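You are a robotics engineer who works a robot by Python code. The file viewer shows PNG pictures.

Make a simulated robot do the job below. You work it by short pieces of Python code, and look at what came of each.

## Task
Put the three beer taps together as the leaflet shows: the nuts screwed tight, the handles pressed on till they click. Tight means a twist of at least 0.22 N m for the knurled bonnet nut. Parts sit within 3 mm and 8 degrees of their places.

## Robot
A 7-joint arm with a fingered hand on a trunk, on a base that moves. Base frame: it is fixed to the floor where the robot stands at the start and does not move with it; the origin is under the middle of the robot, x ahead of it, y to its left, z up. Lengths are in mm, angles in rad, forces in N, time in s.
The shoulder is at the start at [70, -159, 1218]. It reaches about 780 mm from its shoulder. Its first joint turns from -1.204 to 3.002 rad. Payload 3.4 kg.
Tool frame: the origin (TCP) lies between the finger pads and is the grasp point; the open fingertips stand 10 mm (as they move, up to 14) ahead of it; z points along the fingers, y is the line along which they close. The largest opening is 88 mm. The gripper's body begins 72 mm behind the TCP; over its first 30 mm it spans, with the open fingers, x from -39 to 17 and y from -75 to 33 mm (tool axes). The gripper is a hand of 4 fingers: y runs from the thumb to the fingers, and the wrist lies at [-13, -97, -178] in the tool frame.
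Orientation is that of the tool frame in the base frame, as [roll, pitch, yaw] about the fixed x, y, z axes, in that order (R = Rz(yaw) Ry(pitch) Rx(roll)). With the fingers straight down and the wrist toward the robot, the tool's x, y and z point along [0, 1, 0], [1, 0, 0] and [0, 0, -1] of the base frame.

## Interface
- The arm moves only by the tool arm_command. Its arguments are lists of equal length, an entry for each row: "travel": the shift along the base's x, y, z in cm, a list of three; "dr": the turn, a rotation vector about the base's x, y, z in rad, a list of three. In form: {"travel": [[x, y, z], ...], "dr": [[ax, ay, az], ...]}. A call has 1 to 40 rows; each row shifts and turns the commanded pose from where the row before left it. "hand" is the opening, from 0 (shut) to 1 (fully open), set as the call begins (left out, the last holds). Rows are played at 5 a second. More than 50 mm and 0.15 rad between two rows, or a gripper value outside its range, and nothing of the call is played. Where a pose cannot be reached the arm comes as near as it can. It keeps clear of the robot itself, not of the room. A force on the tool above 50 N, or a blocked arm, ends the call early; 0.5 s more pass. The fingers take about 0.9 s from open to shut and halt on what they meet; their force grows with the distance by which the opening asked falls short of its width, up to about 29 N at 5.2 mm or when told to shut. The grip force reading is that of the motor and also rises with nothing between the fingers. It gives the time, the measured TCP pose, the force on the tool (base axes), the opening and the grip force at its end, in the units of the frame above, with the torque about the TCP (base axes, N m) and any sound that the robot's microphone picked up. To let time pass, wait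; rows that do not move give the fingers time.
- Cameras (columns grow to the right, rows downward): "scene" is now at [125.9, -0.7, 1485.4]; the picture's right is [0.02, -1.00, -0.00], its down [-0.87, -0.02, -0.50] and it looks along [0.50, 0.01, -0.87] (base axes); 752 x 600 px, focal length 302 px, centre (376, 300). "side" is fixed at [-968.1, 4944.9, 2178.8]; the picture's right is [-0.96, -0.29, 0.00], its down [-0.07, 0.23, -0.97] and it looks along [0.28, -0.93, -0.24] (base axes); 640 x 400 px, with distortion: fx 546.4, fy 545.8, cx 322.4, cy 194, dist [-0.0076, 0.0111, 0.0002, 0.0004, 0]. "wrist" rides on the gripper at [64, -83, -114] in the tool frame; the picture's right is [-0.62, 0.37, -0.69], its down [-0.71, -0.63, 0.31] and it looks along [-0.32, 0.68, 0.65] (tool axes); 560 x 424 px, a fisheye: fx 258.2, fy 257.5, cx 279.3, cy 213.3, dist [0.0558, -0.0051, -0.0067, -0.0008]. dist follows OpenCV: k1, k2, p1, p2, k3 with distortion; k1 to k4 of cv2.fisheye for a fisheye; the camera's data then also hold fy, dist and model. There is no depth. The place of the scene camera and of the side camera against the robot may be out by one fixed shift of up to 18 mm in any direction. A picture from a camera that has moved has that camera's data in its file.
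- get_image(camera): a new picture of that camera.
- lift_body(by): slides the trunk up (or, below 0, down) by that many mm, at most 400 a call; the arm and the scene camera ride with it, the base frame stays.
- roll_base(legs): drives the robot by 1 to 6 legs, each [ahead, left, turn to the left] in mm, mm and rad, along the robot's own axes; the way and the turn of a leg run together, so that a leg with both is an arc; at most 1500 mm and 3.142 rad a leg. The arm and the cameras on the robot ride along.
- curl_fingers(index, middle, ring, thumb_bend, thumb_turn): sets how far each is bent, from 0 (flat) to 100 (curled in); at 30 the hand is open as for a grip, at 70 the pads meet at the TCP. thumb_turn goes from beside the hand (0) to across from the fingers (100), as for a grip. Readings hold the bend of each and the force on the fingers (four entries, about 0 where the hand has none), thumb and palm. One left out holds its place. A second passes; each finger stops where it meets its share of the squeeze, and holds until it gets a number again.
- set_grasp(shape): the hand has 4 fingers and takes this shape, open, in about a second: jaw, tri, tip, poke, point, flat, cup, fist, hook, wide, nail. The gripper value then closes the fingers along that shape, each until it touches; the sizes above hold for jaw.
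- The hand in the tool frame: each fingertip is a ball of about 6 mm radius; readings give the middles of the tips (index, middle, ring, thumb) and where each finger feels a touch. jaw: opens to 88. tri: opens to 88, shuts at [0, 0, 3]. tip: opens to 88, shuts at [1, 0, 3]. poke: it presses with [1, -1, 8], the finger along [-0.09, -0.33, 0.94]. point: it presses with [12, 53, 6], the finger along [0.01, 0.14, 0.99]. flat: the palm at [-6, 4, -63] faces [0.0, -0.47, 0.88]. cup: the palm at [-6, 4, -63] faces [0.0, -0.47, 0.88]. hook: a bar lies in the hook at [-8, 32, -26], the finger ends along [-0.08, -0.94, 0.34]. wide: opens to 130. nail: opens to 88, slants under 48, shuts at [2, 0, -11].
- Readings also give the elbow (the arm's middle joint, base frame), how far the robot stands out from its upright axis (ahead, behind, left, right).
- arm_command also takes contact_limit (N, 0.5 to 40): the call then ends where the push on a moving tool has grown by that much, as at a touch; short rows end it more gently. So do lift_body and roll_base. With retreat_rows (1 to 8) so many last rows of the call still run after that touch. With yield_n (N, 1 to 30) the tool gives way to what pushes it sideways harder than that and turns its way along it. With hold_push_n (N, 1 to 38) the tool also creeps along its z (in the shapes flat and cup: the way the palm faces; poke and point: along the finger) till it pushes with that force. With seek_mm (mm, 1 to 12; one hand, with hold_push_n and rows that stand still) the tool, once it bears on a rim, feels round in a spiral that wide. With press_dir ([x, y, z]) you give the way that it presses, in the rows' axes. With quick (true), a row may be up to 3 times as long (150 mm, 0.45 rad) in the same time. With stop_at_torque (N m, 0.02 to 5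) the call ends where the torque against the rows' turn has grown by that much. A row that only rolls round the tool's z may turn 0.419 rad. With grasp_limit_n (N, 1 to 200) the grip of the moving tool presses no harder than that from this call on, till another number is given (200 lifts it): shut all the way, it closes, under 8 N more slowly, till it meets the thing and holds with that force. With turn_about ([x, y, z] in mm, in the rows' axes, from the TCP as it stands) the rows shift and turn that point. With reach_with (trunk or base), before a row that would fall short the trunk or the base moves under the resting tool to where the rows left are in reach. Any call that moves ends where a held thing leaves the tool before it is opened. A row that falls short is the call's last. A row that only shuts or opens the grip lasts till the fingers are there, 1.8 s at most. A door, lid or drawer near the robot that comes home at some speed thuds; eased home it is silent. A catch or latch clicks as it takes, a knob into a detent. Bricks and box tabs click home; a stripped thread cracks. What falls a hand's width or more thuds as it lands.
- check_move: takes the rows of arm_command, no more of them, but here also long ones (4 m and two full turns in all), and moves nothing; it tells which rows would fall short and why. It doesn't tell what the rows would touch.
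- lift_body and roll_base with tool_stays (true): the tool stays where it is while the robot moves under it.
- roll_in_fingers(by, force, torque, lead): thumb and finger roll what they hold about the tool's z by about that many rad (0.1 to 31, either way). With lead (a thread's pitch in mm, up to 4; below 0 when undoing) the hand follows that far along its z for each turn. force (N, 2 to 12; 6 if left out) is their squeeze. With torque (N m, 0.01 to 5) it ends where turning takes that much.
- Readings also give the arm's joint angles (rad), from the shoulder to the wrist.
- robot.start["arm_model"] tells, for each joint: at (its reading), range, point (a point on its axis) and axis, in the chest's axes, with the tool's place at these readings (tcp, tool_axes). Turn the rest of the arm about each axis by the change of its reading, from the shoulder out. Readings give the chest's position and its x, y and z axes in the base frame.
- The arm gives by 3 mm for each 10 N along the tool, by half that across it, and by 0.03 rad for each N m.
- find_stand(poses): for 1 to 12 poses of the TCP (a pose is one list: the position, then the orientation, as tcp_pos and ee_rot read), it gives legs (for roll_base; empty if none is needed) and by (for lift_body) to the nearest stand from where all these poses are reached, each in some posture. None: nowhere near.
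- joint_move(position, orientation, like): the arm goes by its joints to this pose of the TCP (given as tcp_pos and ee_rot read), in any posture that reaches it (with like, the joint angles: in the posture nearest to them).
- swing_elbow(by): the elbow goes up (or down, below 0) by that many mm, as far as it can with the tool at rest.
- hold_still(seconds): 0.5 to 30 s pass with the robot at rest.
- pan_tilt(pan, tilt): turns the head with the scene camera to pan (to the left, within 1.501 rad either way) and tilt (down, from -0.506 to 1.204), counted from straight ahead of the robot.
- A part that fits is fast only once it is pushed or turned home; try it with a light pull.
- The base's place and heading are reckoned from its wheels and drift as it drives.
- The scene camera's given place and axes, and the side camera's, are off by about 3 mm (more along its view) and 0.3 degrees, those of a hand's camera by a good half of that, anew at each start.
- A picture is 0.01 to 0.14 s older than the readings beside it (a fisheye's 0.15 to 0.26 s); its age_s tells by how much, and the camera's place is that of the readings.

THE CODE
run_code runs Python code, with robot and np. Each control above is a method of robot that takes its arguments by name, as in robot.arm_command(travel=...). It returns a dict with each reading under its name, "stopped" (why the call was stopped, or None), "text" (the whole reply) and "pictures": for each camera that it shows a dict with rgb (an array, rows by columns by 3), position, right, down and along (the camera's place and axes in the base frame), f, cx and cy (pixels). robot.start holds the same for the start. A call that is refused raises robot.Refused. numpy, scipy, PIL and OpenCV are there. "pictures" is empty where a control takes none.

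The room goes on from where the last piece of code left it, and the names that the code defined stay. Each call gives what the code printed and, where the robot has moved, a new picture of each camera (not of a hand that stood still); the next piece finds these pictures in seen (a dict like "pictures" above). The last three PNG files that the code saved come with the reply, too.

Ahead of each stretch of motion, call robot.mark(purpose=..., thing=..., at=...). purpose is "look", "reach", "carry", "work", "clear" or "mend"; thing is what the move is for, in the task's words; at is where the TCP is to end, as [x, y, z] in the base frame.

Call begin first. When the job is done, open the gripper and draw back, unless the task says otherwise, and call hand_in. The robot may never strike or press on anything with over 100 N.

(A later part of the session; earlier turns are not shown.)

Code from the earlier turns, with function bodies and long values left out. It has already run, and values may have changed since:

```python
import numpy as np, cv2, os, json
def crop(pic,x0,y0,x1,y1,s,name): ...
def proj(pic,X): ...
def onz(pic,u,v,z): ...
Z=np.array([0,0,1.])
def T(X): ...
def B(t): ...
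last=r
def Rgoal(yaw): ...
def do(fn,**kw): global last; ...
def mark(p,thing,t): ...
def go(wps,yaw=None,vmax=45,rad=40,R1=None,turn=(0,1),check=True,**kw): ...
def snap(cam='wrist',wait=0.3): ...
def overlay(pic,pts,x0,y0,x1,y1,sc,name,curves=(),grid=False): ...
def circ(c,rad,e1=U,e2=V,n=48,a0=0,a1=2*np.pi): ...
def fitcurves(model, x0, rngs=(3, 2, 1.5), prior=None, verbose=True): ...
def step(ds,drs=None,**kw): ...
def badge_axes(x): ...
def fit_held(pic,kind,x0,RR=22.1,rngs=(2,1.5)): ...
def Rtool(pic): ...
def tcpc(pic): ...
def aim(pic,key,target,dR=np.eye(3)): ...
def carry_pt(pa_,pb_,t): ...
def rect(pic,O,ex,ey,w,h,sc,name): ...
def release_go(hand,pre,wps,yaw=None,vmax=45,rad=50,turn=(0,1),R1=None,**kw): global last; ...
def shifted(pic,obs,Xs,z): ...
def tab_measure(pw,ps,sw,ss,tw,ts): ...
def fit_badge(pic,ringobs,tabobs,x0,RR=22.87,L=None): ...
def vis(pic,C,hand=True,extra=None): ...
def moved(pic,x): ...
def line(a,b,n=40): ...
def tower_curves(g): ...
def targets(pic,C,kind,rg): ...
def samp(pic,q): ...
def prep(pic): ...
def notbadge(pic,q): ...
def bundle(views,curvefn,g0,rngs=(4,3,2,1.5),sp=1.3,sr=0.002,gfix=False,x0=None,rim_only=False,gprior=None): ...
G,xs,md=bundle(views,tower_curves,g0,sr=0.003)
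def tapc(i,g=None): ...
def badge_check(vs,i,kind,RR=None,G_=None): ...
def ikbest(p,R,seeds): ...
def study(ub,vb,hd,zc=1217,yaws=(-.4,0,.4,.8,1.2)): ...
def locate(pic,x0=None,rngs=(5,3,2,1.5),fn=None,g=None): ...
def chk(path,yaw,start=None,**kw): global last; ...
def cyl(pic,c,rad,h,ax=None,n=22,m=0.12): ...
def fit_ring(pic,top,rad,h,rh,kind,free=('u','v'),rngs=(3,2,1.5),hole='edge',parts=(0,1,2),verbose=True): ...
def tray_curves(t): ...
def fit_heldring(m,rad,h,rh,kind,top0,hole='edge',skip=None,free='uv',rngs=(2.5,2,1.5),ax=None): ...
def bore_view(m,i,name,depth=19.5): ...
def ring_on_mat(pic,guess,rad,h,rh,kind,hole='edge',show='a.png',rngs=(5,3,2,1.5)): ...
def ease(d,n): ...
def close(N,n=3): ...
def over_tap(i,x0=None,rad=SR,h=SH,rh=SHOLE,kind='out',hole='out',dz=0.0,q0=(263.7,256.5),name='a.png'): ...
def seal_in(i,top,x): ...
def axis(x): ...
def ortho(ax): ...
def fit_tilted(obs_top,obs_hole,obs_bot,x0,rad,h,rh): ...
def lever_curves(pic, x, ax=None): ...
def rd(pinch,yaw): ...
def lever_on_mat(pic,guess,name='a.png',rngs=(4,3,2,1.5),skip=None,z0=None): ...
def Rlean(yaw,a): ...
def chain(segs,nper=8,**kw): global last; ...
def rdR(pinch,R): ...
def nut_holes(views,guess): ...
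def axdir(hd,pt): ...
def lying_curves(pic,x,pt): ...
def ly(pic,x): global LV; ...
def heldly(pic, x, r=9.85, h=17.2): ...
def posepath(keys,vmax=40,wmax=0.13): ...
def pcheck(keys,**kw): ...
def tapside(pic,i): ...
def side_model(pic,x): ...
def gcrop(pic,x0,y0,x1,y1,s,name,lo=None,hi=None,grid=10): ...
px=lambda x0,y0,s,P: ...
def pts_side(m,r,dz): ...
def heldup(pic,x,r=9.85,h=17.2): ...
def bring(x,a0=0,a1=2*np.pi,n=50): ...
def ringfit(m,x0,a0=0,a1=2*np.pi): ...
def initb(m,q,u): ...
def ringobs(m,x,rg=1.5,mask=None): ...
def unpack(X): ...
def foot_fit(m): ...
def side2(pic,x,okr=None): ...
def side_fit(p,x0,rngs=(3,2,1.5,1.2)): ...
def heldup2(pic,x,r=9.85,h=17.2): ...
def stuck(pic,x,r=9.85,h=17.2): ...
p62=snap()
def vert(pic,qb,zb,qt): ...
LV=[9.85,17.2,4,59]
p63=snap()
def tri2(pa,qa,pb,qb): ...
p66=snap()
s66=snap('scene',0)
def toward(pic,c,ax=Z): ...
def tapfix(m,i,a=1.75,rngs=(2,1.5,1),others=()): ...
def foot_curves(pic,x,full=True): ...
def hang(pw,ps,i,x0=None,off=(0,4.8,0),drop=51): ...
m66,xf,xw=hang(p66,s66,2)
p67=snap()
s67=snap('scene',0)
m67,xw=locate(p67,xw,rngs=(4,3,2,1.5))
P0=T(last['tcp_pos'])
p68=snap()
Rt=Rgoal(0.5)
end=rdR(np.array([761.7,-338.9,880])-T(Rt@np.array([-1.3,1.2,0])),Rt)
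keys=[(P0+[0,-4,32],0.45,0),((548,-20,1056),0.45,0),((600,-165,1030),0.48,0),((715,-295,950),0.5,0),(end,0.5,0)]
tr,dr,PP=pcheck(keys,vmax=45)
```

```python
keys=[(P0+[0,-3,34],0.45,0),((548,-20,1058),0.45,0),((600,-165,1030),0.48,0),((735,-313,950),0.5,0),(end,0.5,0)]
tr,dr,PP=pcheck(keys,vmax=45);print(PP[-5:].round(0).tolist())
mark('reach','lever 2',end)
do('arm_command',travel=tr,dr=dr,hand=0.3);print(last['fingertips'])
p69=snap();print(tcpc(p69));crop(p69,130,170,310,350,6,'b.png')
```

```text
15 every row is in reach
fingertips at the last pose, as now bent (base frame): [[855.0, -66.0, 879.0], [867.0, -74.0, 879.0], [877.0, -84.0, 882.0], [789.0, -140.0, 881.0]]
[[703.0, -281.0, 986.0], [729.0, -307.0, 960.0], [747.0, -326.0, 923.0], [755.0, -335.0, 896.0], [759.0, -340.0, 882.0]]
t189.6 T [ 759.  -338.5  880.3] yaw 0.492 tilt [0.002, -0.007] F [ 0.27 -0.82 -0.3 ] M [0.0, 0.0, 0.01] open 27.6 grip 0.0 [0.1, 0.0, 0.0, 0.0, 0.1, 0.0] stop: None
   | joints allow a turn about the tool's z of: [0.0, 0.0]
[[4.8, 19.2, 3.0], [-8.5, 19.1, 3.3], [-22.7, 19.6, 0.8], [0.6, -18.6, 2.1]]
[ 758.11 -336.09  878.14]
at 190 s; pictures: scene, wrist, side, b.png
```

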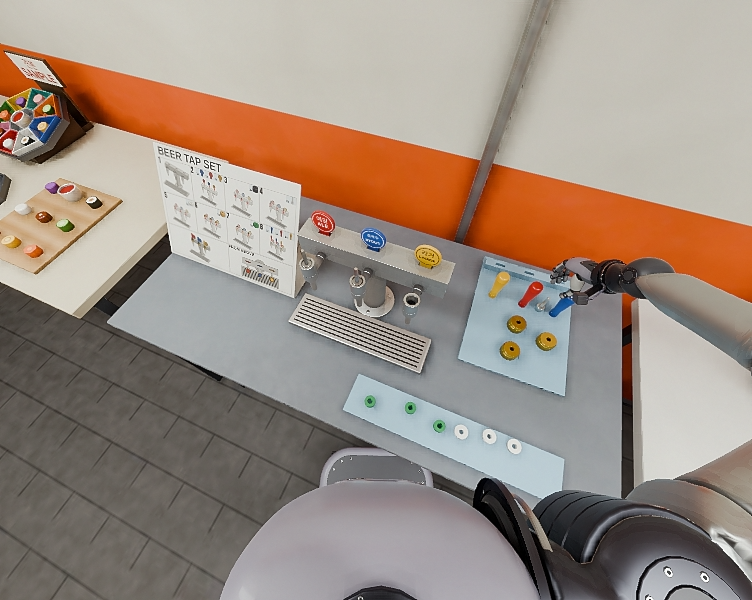

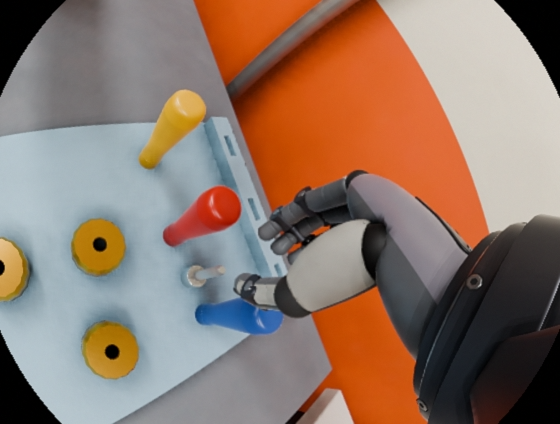

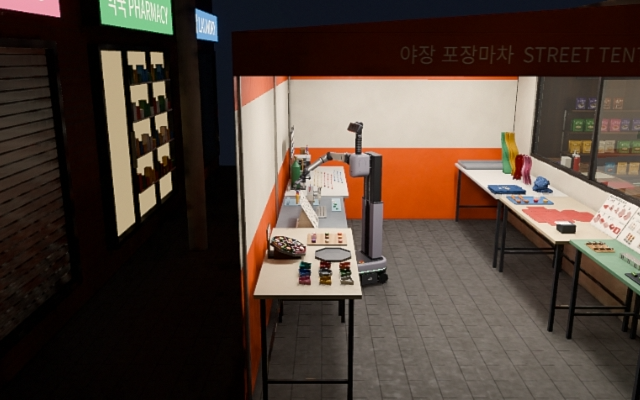

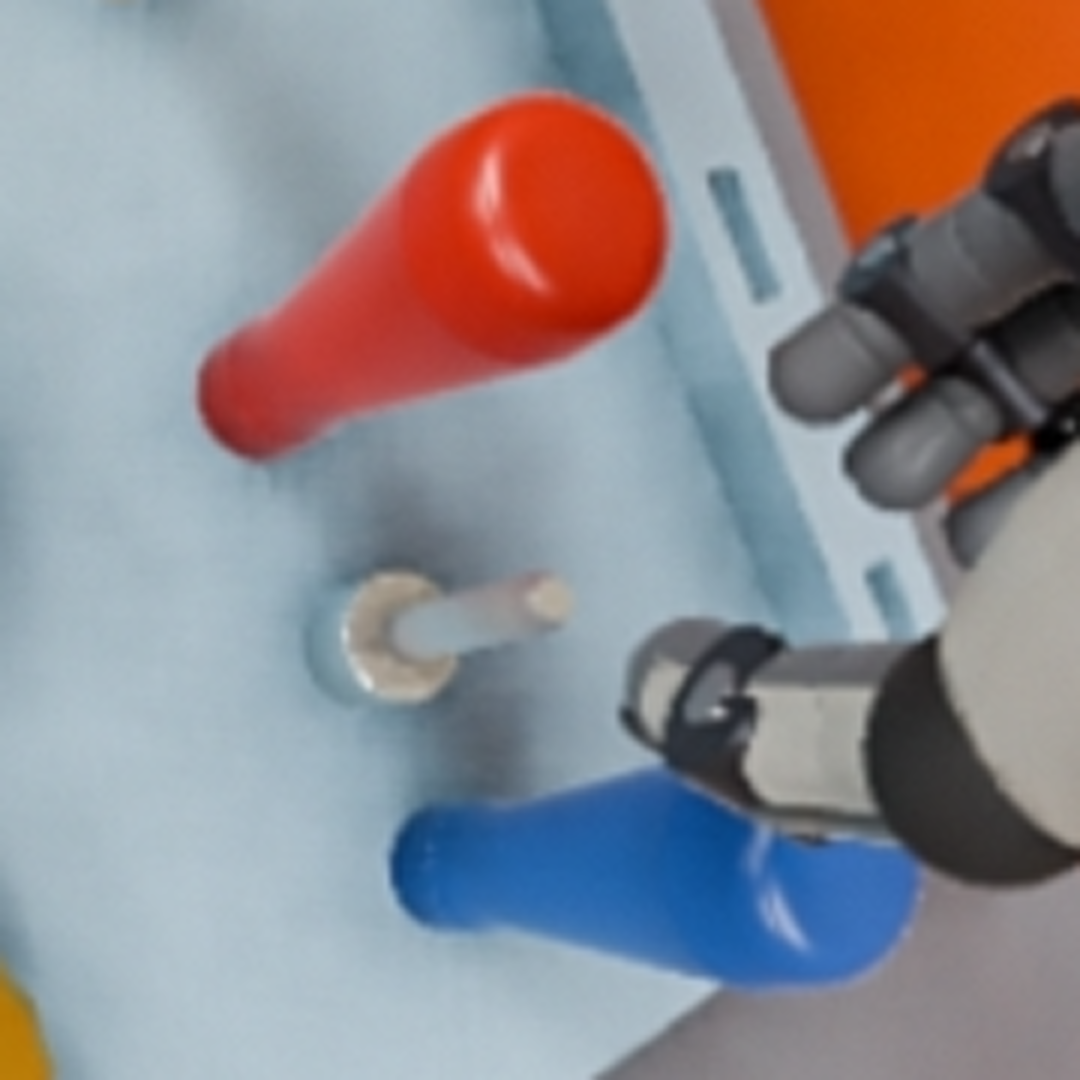

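```python
zm=767.0
bl,tl=vert(p69,px(130,170,6,(405,637)),zm+17.2,px(130,170,6,(549,601)));print(bl,tl)
def hprof(g):
    r0,z1,r1,z2,H,f=g
    zs=np.r_[0,z1,z2,H-f,H-f+f*np.sin([.4,.8,1.2,1.57])];rs=np.r_[r0,r0,r1,r1,r1-f+f*np.cos([.4,.8,1.2,1.57])];return zs,rs
def hsil(pic,c,g,ax=Z):
    """outline pieces of a handle standing at c (T)"""
    zs,rs=hprof(g);b=B(c);o=[];d,s_=toward(pic,b,ax);cam=pic['position']-b;hz=cam@ax;D=np.linalg.norm(cam-hz*ax)
    def side(z,r,sl,sg):
        ca=np.clip((r+sl*(hz-z))/D,-1,1);return b+z*ax+r*(ca*d+sg*np.sqrt(1-ca*ca)*s_)
    sl=(g[2]-g[0])/(g[3]-g[1])
    for sg in(1,-1):
        o.append(np.array([side(z,g[0],0,sg) for z in np.linspace(1,g[1]*.6,4)]))
        o.append(np.array([side(z,g[0]+sl*(z-g[1]),sl,sg) for z in np.linspace(g[1]+8,g[3]-3,12)]))
    o.append(circ(b+.3*ax,g[0]-.2,d,s_,12,-1.3,1.3))
    # far top outline: offset of the fillet's centre circle
    C=circ(b+(g[4]-g[5])*ax,g[2]-g[5],d,s_,24,1.5,2*np.pi-1.5);v=C-pic['position'];v/=np.linalg.norm(v,axis=1)[:,None];t=np.gradient(C,axis=0);n=np.cross(v,t);n/=np.linalg.norm(n,axis=1)[:,None]
    n*=np.sign(np.sum(n*(C-(b+(g[4]-g[5])*ax)),1))[:,None];o.append(C+g[5]*n)
    return o
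HG=np.array([9,18,15.3,78,97,4.])
prep(p69);prep(p63);prep(p62)
items=[(p69,(760.5,-295)),(p69,(760.6,-217.5)),(p63,(760.6,-217.5))]
ini=[T(onz(p69,*px(130,170,6,(255,400)),zm))[:2],T(onz(p69,149,159,zm))[:2],T(onz(p63,79,207,zm))[:2]];print(ini)
x=fitcurves(lambda x:[(p,C,'edge') for k,(p,_) in enumerate(items) for C in hsil(p,[x[6+2*k],x[7+2*k],zm],x[:6])],np.r_[HG,np.ravel(ini)],rngs=(5,3,2,1.5,1))
HG=x[:6];xr=x[6:8];xy=x[8:10]
xb=fitcurves(lambda x:[(p69,C,'edge') for C in hsil(p69,[x[0],x[1],zm],HG)],T(onz(p69,*px(130,170,6,(440,868)),zm))[:2],rngs=(3,2,1.5))
overlay(p69,[],120,80,310,350,4,'a.png',hsil(p69,[*xr,zm],HG)+hsil(p69,[*xy,zm],HG)+hsil(p69,[*xb,zm],HG))
Rt=Rtool(p69);tgt=np.r_[tl[:2],tl[2]-7]-T(Rt@np.array([-1.3,1.2,0]));print(tgt,tgt-tcpc(p69))
for nm,c in(('red',xr),('blue',xb)):print(nm,Rt.T@B(np.r_[c,zm+HG[4]]-tgt))
```

```text
[ 761.41 -336.84  784.2 ] [ 761.4  -336.93  825.09]
[array([ 760.54, -294.5 ]), array([ 762.49, -213.06]), array([ 762.2 , -218.21])]
fit [   9.68   31.79   14.19   74.9    96.37    6.44  760.3  -294.69  760.61 -214.23  761.58 -218.67] med px 0.14
fit [ 760.02 -374.04] med px 0.18
[ 759.73 -336.35  818.09] [  1.61  -0.26 -60.06]
red [ 36.23  20.32 -45.4 ]
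blue [-33.46 -17.63 -45.18]
at 190 s; pictures: a.png
```

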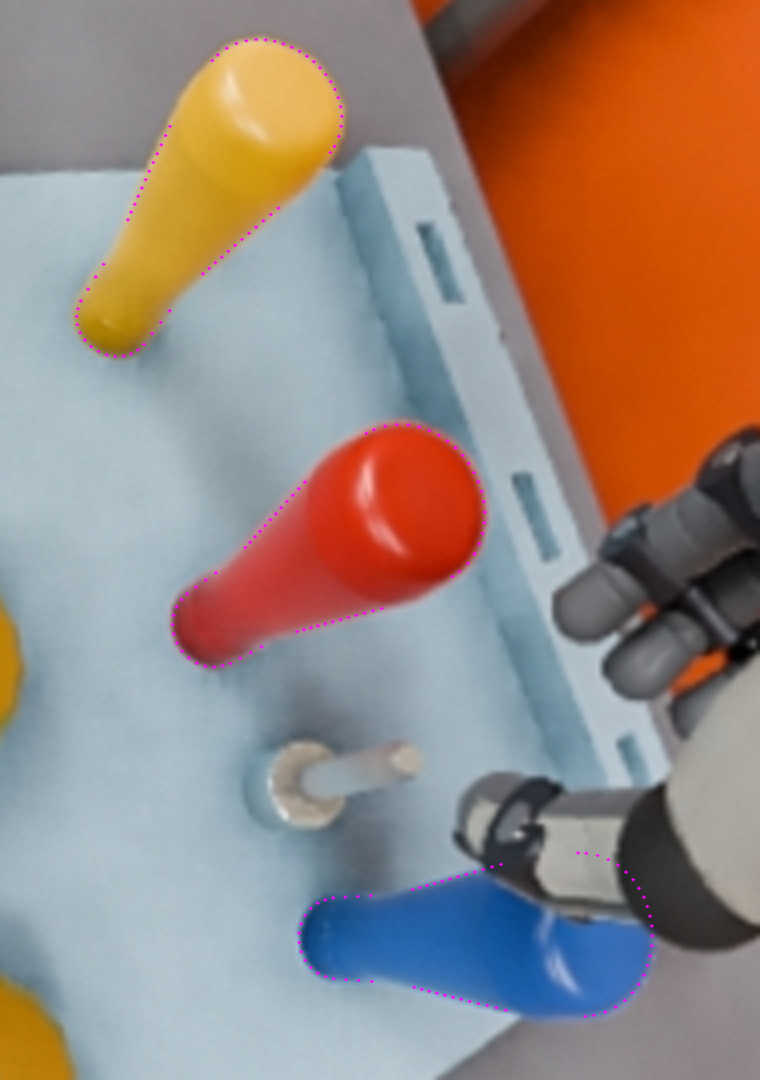

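```python
d=tgt-tcpc(p69);P0=T(last['tcp_pos']);mark('reach','lever 2',P0+d)
go([P0+[d[0],d[1],-14],P0+d],vmax=15,rad=8)
p70=snap();print(tcpc(p70));crop(p70,200,215,320,320,9,'b.png')
overlay(p70,[B(tcpc(p70)+[0,0,-3.4])],200,215,320,320,9,'a.png',lever_curves(p70,[*bl[:2],zm,*LV]))
```

```text
t191.3 T [ 759.44 -339.79  821.7 ] yaw 0.496 tilt [-0.004, 0.007] F [-0.03 -0.1   0.8 ] M [-0.01, -0.01, 0.01] open 27.6 grip 0.0 [0.0, 0.0, 0.0, 0.0, 0.0, 0.0] stop: None
   | joints allow a turn about the tool's z of: [0.0, -0.698]
[ 760.95 -338.11  817.47]
at 191 s; pictures: scene, wrist, side, b.png, a.png
```

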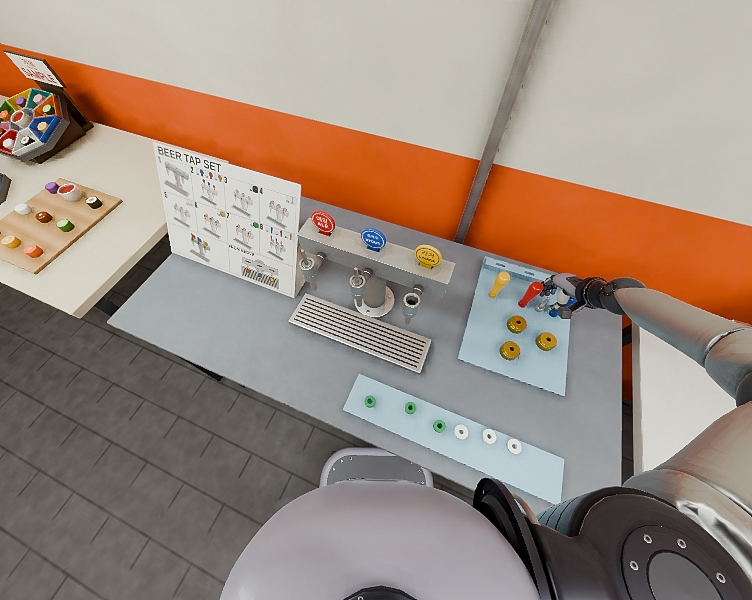

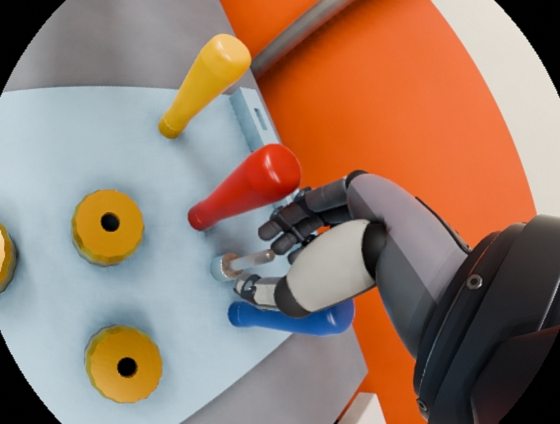

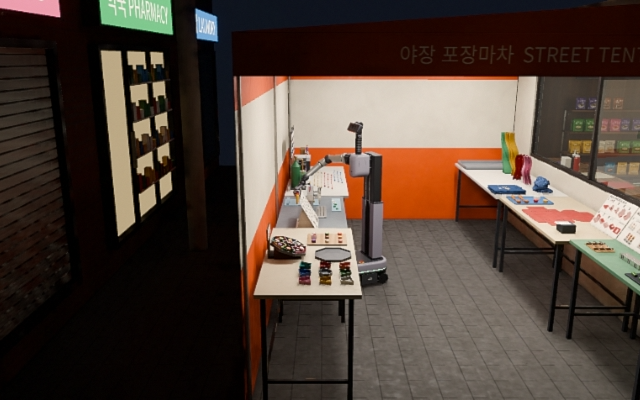

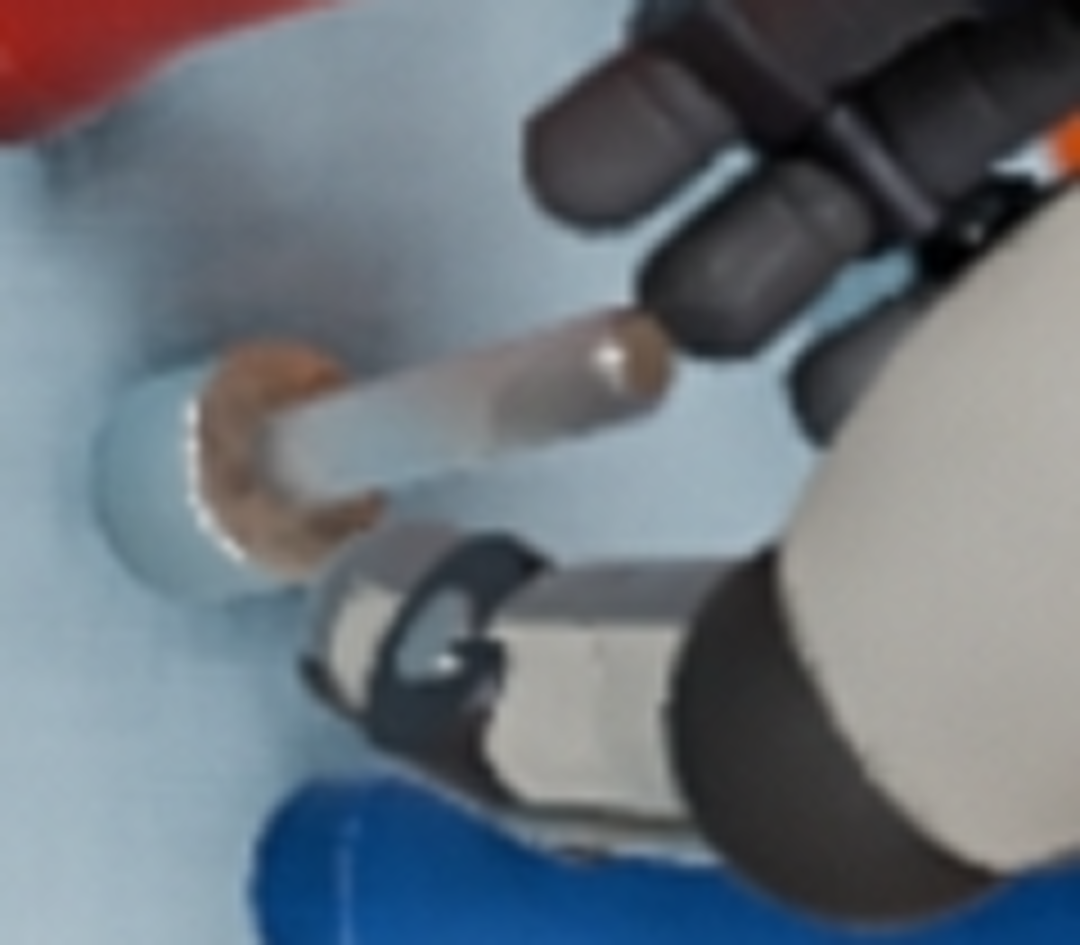

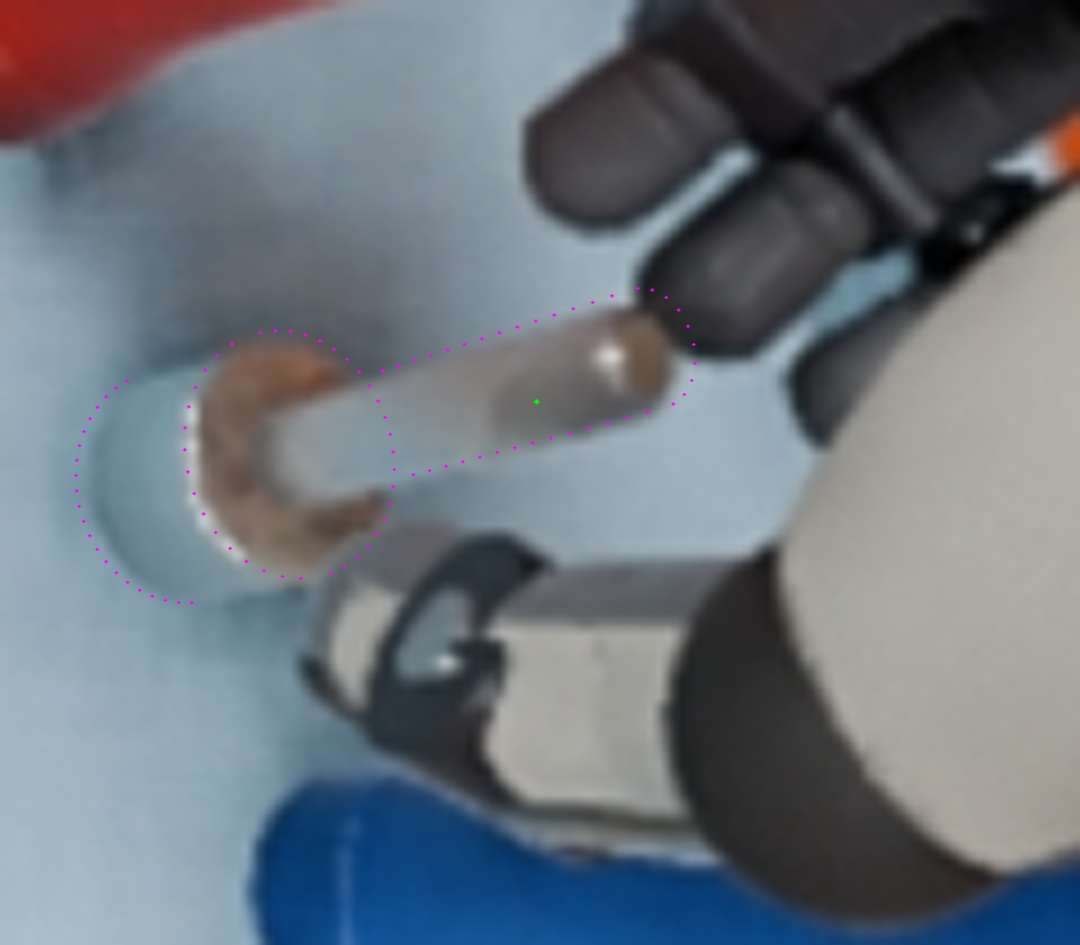

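```python
mark('reach','lever 2',T(last['tcp_pos']))
close(3)
p71=snap();crop(p71,200,215,320,320,9,'b.png')
```

```text
t193.5 T [ 759.5  -339.59  821.5 ] yaw 0.494 tilt [-0.003, 0.004] F [-0.1   0.03  0.4 ] M [0.01, 0.02, -0.01] open 0.0 grip 2.2 [0.0, 2.3, 0.0, 0.0, 0.0, 0.0] stop: None
   | mean force: [0.04, 0.02, 0.16]
   | touch: [-, [-5.3, 2.5, 4.4], -, -]
   | joints allow a turn about the tool's z of: [0.0, -0.698]
   tips [[4.5, 0.1, 3.1], [-9.2, 5.7, 3.3], [-23.5, -2.1, -0.5], [-0.1, -8.3, 2.4]]
at 194 s; pictures: scene, wrist, side, b.png
```

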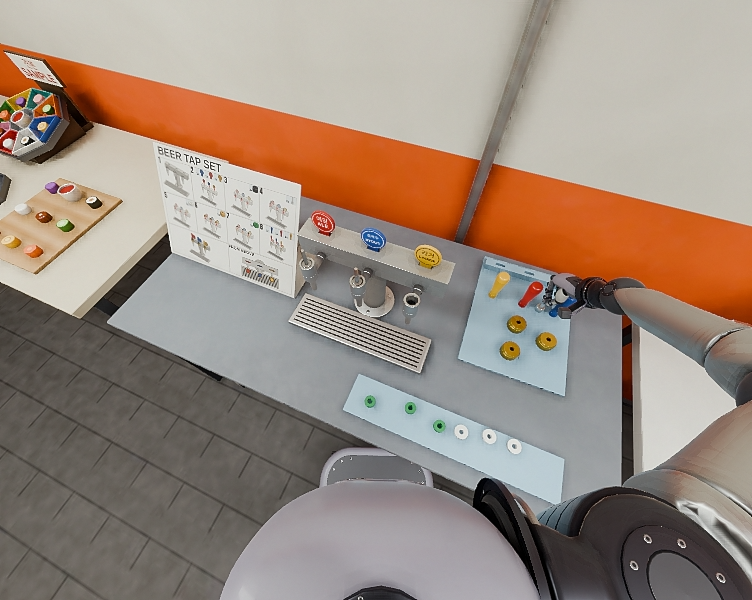

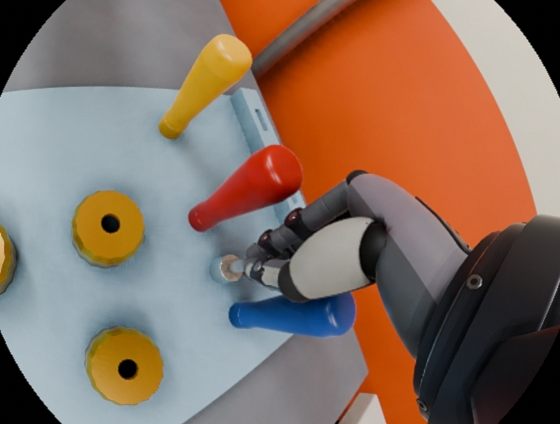

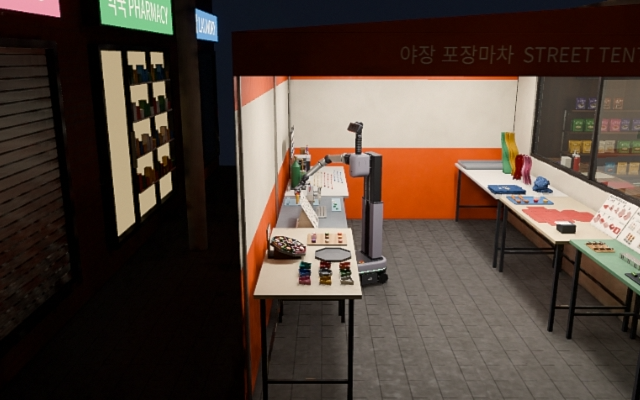

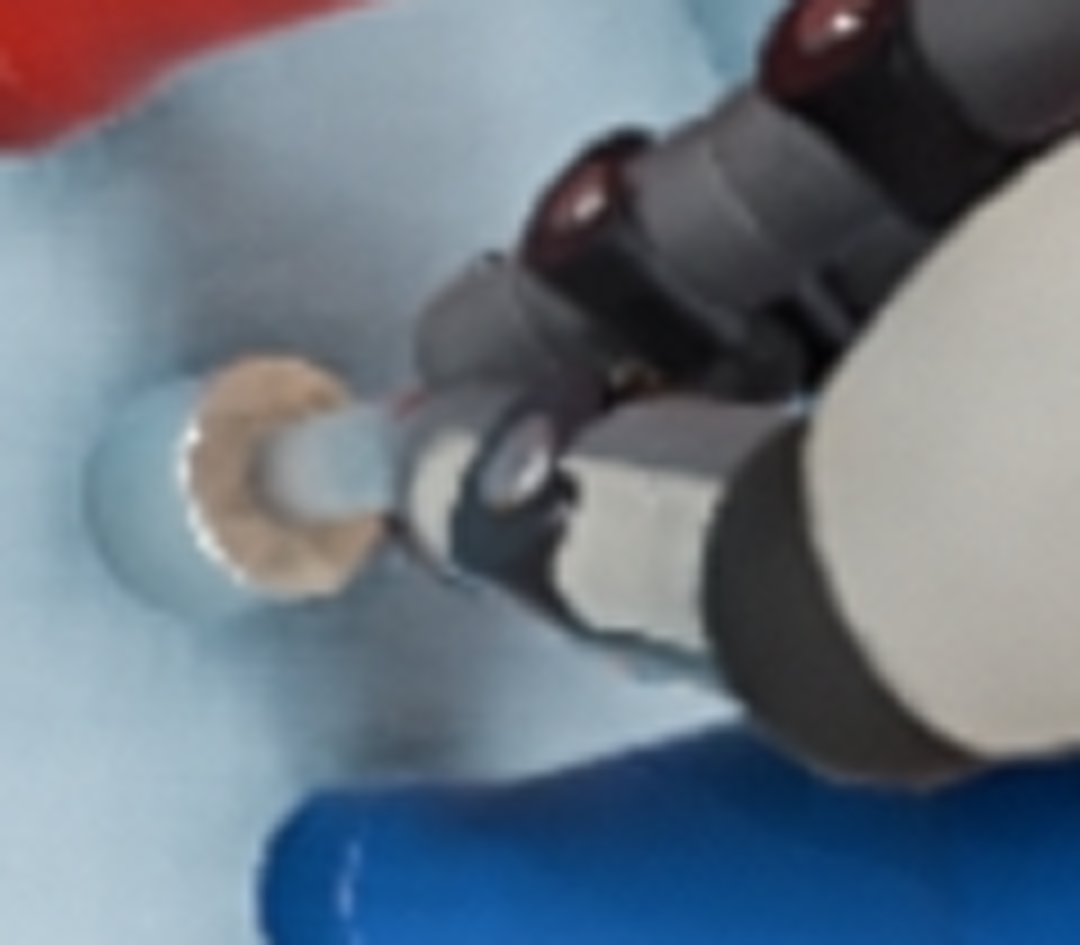

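```python
for k in range(2):
    r=robot.get_image(camera='wrist');print(r['text'][:700]);print()
crop(r['pictures']['wrist'],230,235,300,295,15,'b.png')
```

```text
taken

taken
at 194 s; pictures: b.png
```

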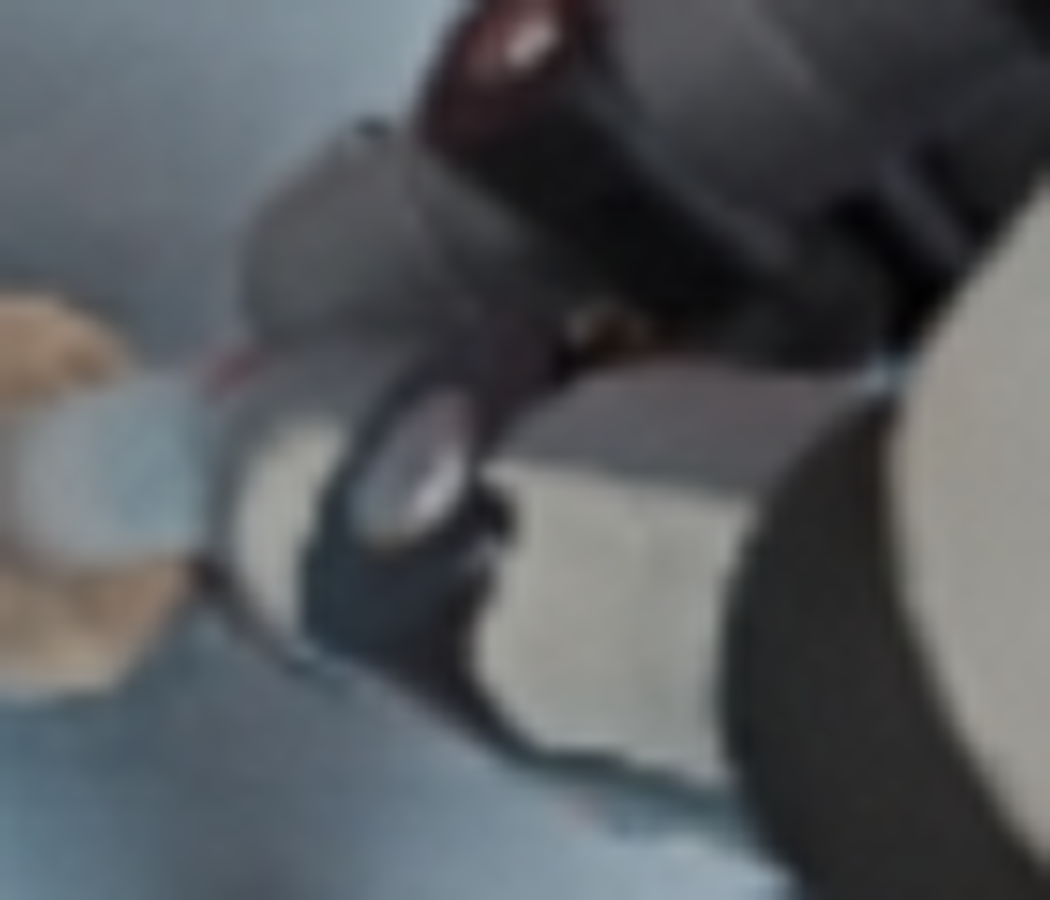

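```python
mark('carry','lever 2',T(last['tcp_pos'])+[0,0,6])
step([[0,0,3],[0,0,3]]);print(last['fingertips'])
p72=snap();crop(p72,200,215,320,320,9,'b.png')
```

```text
t194.4 T [ 759.75 -339.46  826.1 ] yaw 0.494 tilt [-0.003, 0.004] F [-0.55  0.59 -0.9 ] M [-0.01, -0.02, 0.0] open 0.0 grip 2.9 [0.0, 2.4, 0.1, 0.0, 0.0, 0.0] stop: None
   | touch: [-, [-6.3, 2.9, 4.0], -, -]
   | joints allow a turn about the tool's z of: [0.0, 0.0]
[[4.5, 1.0, 3.4], [-9.2, 5.7, 3.3], [-23.5, -2.1, -0.5], [-0.1, -8.3, 2.4]]
at 194 s; pictures: scene, wrist, side, b.png
```

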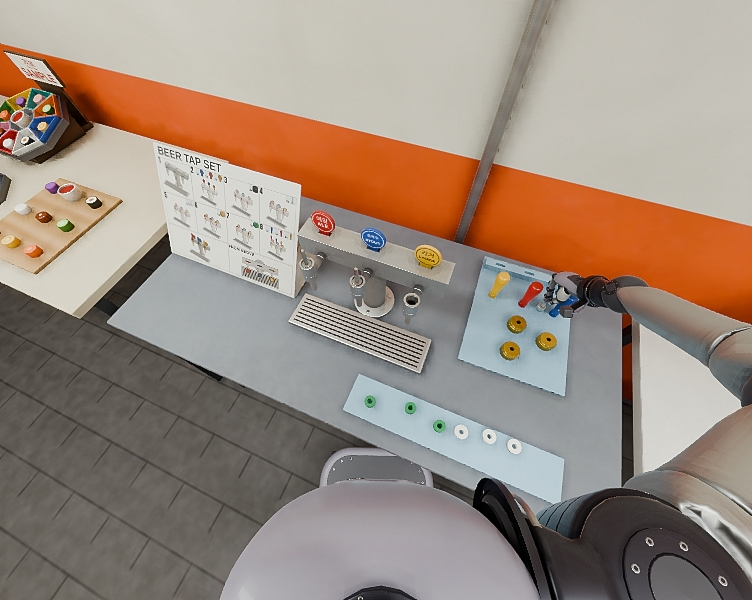

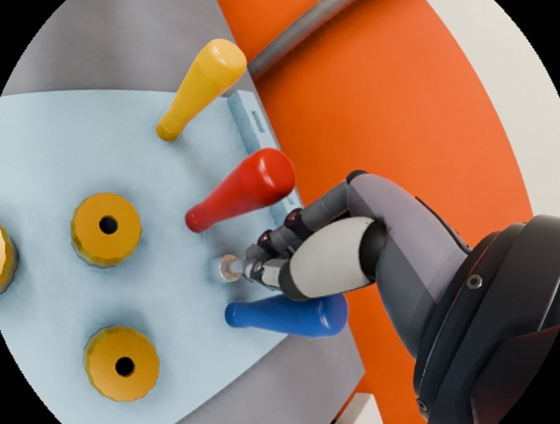

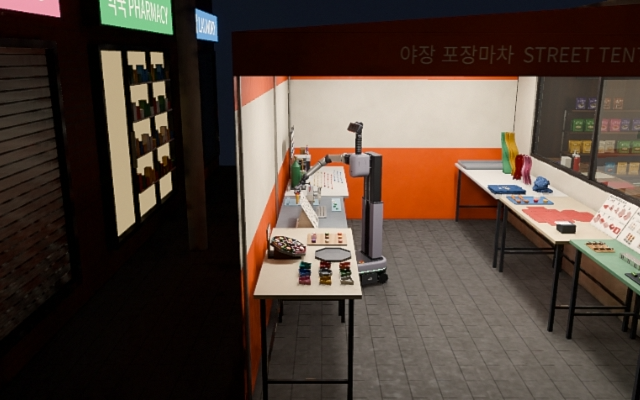

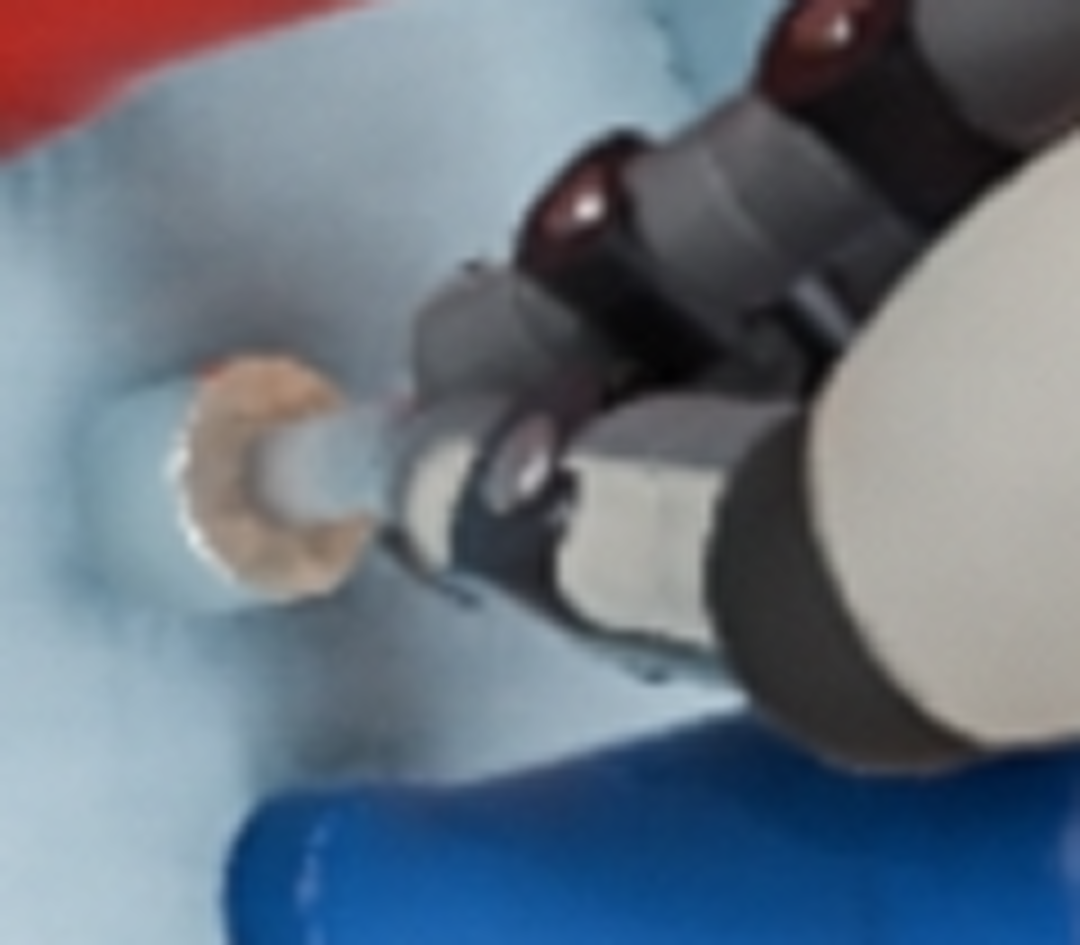

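```python
do('hold_still',seconds=1.5)
p73=snap()
a=p72['rgb'][245:290,205:260].astype(np.float32);b=p73['rgb'][245:290,205:260].astype(np.float32)
def shift_of(pa,pb,box):
    x0,y0,x1,y1=box;a=pa['rgb'][y0:y1,x0:x1].astype(np.float32).mean(2);b=pb['rgb'][y0:y1,x0:x1].astype(np.float32).mean(2)
    w=np.eye(2,3,dtype=np.float32);cc,w=cv2.findTransformECC(a,b,w,cv2.MOTION_TRANSLATION,(3,100,1e-5),None,1);return w[:,2].round(2),round(cc,3)
print(shift_of(p71,p72,(216,251,242,285)),shift_of(p72,p73,(216,251,242,285)))
crop(p73,200,215,320,320,9,'b.png')
```

```text
t195.9 T [ 759.84 -339.49  826.3 ] yaw 0.494 tilt [-0.003, 0.004] F [0.4  0.29 0.  ] M [0.0, 0.02, -0.03] open 0.0 grip 2.9 [0.0, 2.4, 0.2, 0.0, 0.0, 0.0] stop: None
   | mean force: [0.25, 0.04, -0.6]
   | touch: [-, [-5.8, 2.5, 3.5], -, -]
(array([-0.95,  0.26], dtype=float32), 0.931) (array([0.07, 0.29], dtype=float32), 0.951)
at 196 s; pictures: scene, wrist, side, b.png
```

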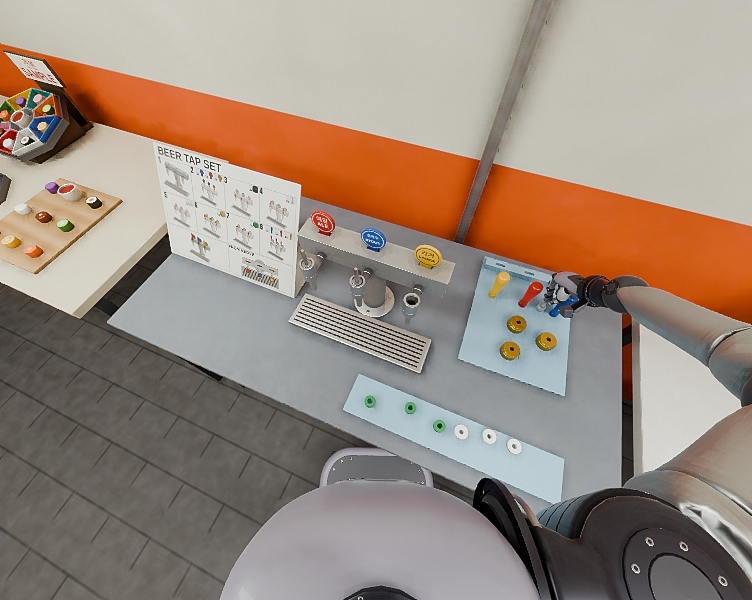

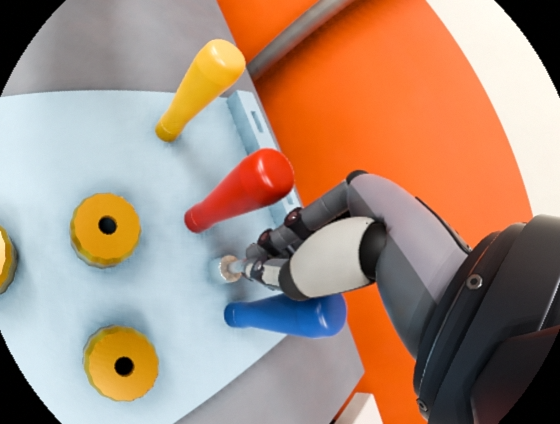

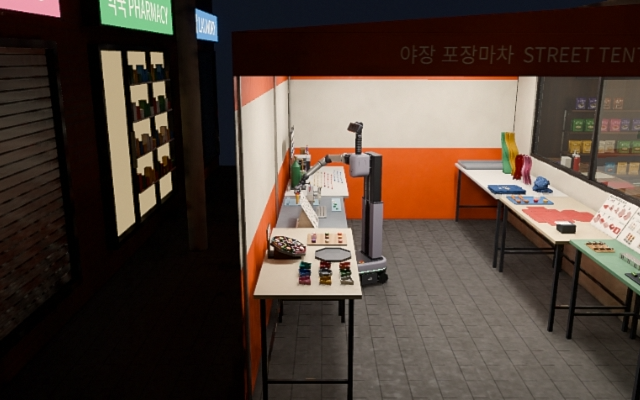

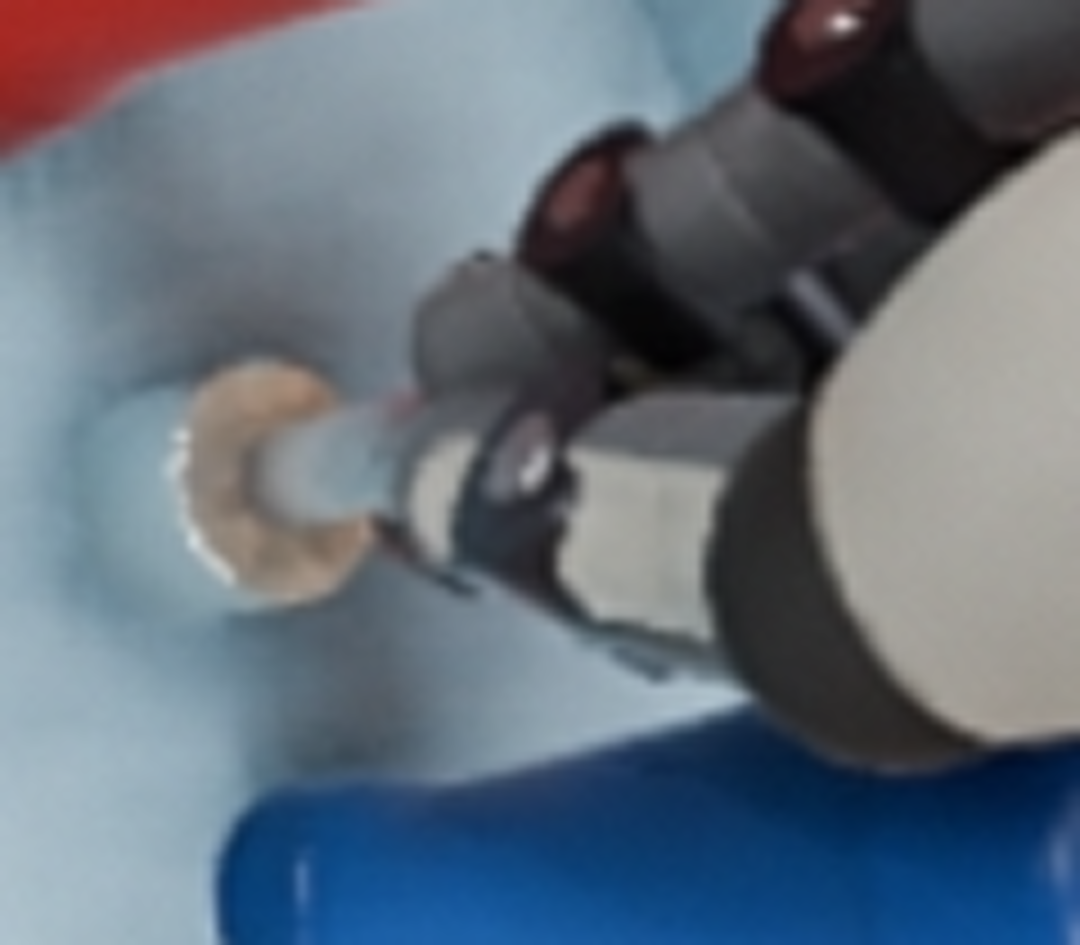

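```python
P0=T(last['tcp_pos']);Rt=Rgoal(0.45);end=rdR(tapc(3)+[1.5,-1.5,63]-T(Rt@np.array([-2.5,0,0])),Rt);print(end)
keys=[(P0+[0,0,45],0.495,0),(P0+[-2,2,100],0.495,0),((715,-295,985),0.48,0),((598,-160,1038),0.45,0),(end,0.45,0)]
tr,dr,PP=pcheck(keys,vmax=28);print(PP.round(0).tolist())
mark('carry','lever 2',end)
do('arm_command',travel=tr,dr=dr);print(last['fingertips'])
p74=snap();s74=snap('scene',0);crop(p74,170,205,310,325,8,'c.png')
m74,xf,xw=hang(p74,s74,3,off=(-2.5,0,0),drop=50)
```

```text
[ 543.7   -33.56 1039.62]
21 every row is in reach
fingertips at the last pose, as now bent (base frame): [[528.0, 130.0, 1038.0], [541.0, 124.0, 1037.0], [545.0, 108.0, 1041.0], [525.0, 121.0, 1038.0]]
[[760.0, -339.0, 826.0], [760.0, -339.0, 837.0], [760.0, -339.0, 858.0], [760.0, -340.0, 885.0], [760.0, -340.0, 912.0], [754.0, -334.0, 937.0], [743.0, -322.0, 958.0], [728.0, -308.0, 974.0], [711.0, -291.0, 988.0], [694.0, -275.0, 1000.0], [677.0, -257.0, 1010.0], [659.0, -239.0, 1019.0], [642.0, -220.0, 1026.0], [626.0, -200.0, 1031.0], [610.0, -179.0, 1036.0], [596.0, -156.0, 1038.0], [583.0, -133.0, 1040.0], [572.0, -108.0, 1041.0], [562.0, -84.0, 1041.0], [553.0, -59.0, 1040.0], [547.0, -42.0, 1040.0], [544.0, -34.0, 1040.0]]
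t200.6 T [ 544.31  -33.09 1041.  ] yaw 0.454 tilt [0.003, 0.005] F [-0.11  0.66 -0.3 ] M [-0.01, -0.03, 0.0] open 0.0 grip 3.4 [0.0, 2.1, 0.0, 0.0, 0.0, 0.1] stop: None
   | touch: [-, [-5.0, 3.0, 4.3], -, -]
   | joints allow a turn about the tool's z of: [1.745, -4.189]
[[4.5, 1.0, 3.4], [-9.2, 5.7, 3.3], [-23.5, -2.1, -0.5], [-0.1, -8.3, 2.4]]
view corr [-0.63 -2.08  1.28] [-3.33  0.32  2.5 ] med 0.30
fit [-0.25 -0.25  0.25 -0.34] med px 0.18
fit [-4.29 -0.26  0.3  -0.79] med px 0.18
foot [ 533.88  -31.2  1002.58] tilt [18.94 -8.03] r 8.97 to tap [ 10.86  -1.97 -28.37] below pinch 37.3
foot [539.38 -32.32 997.54] tilt [-5.17 -0.93] r 9.41 to tap [  5.36  -0.85 -23.33] below pinch 42.4
foot [539.35 -32.32 997.59] tilt [-5.15 -0.89] r 9.41 to tap [  5.39  -0.85 -23.37] below pinch 42.3
at 201 s; pictures: scene, wrist, side, c.png, a.png, b.png
```

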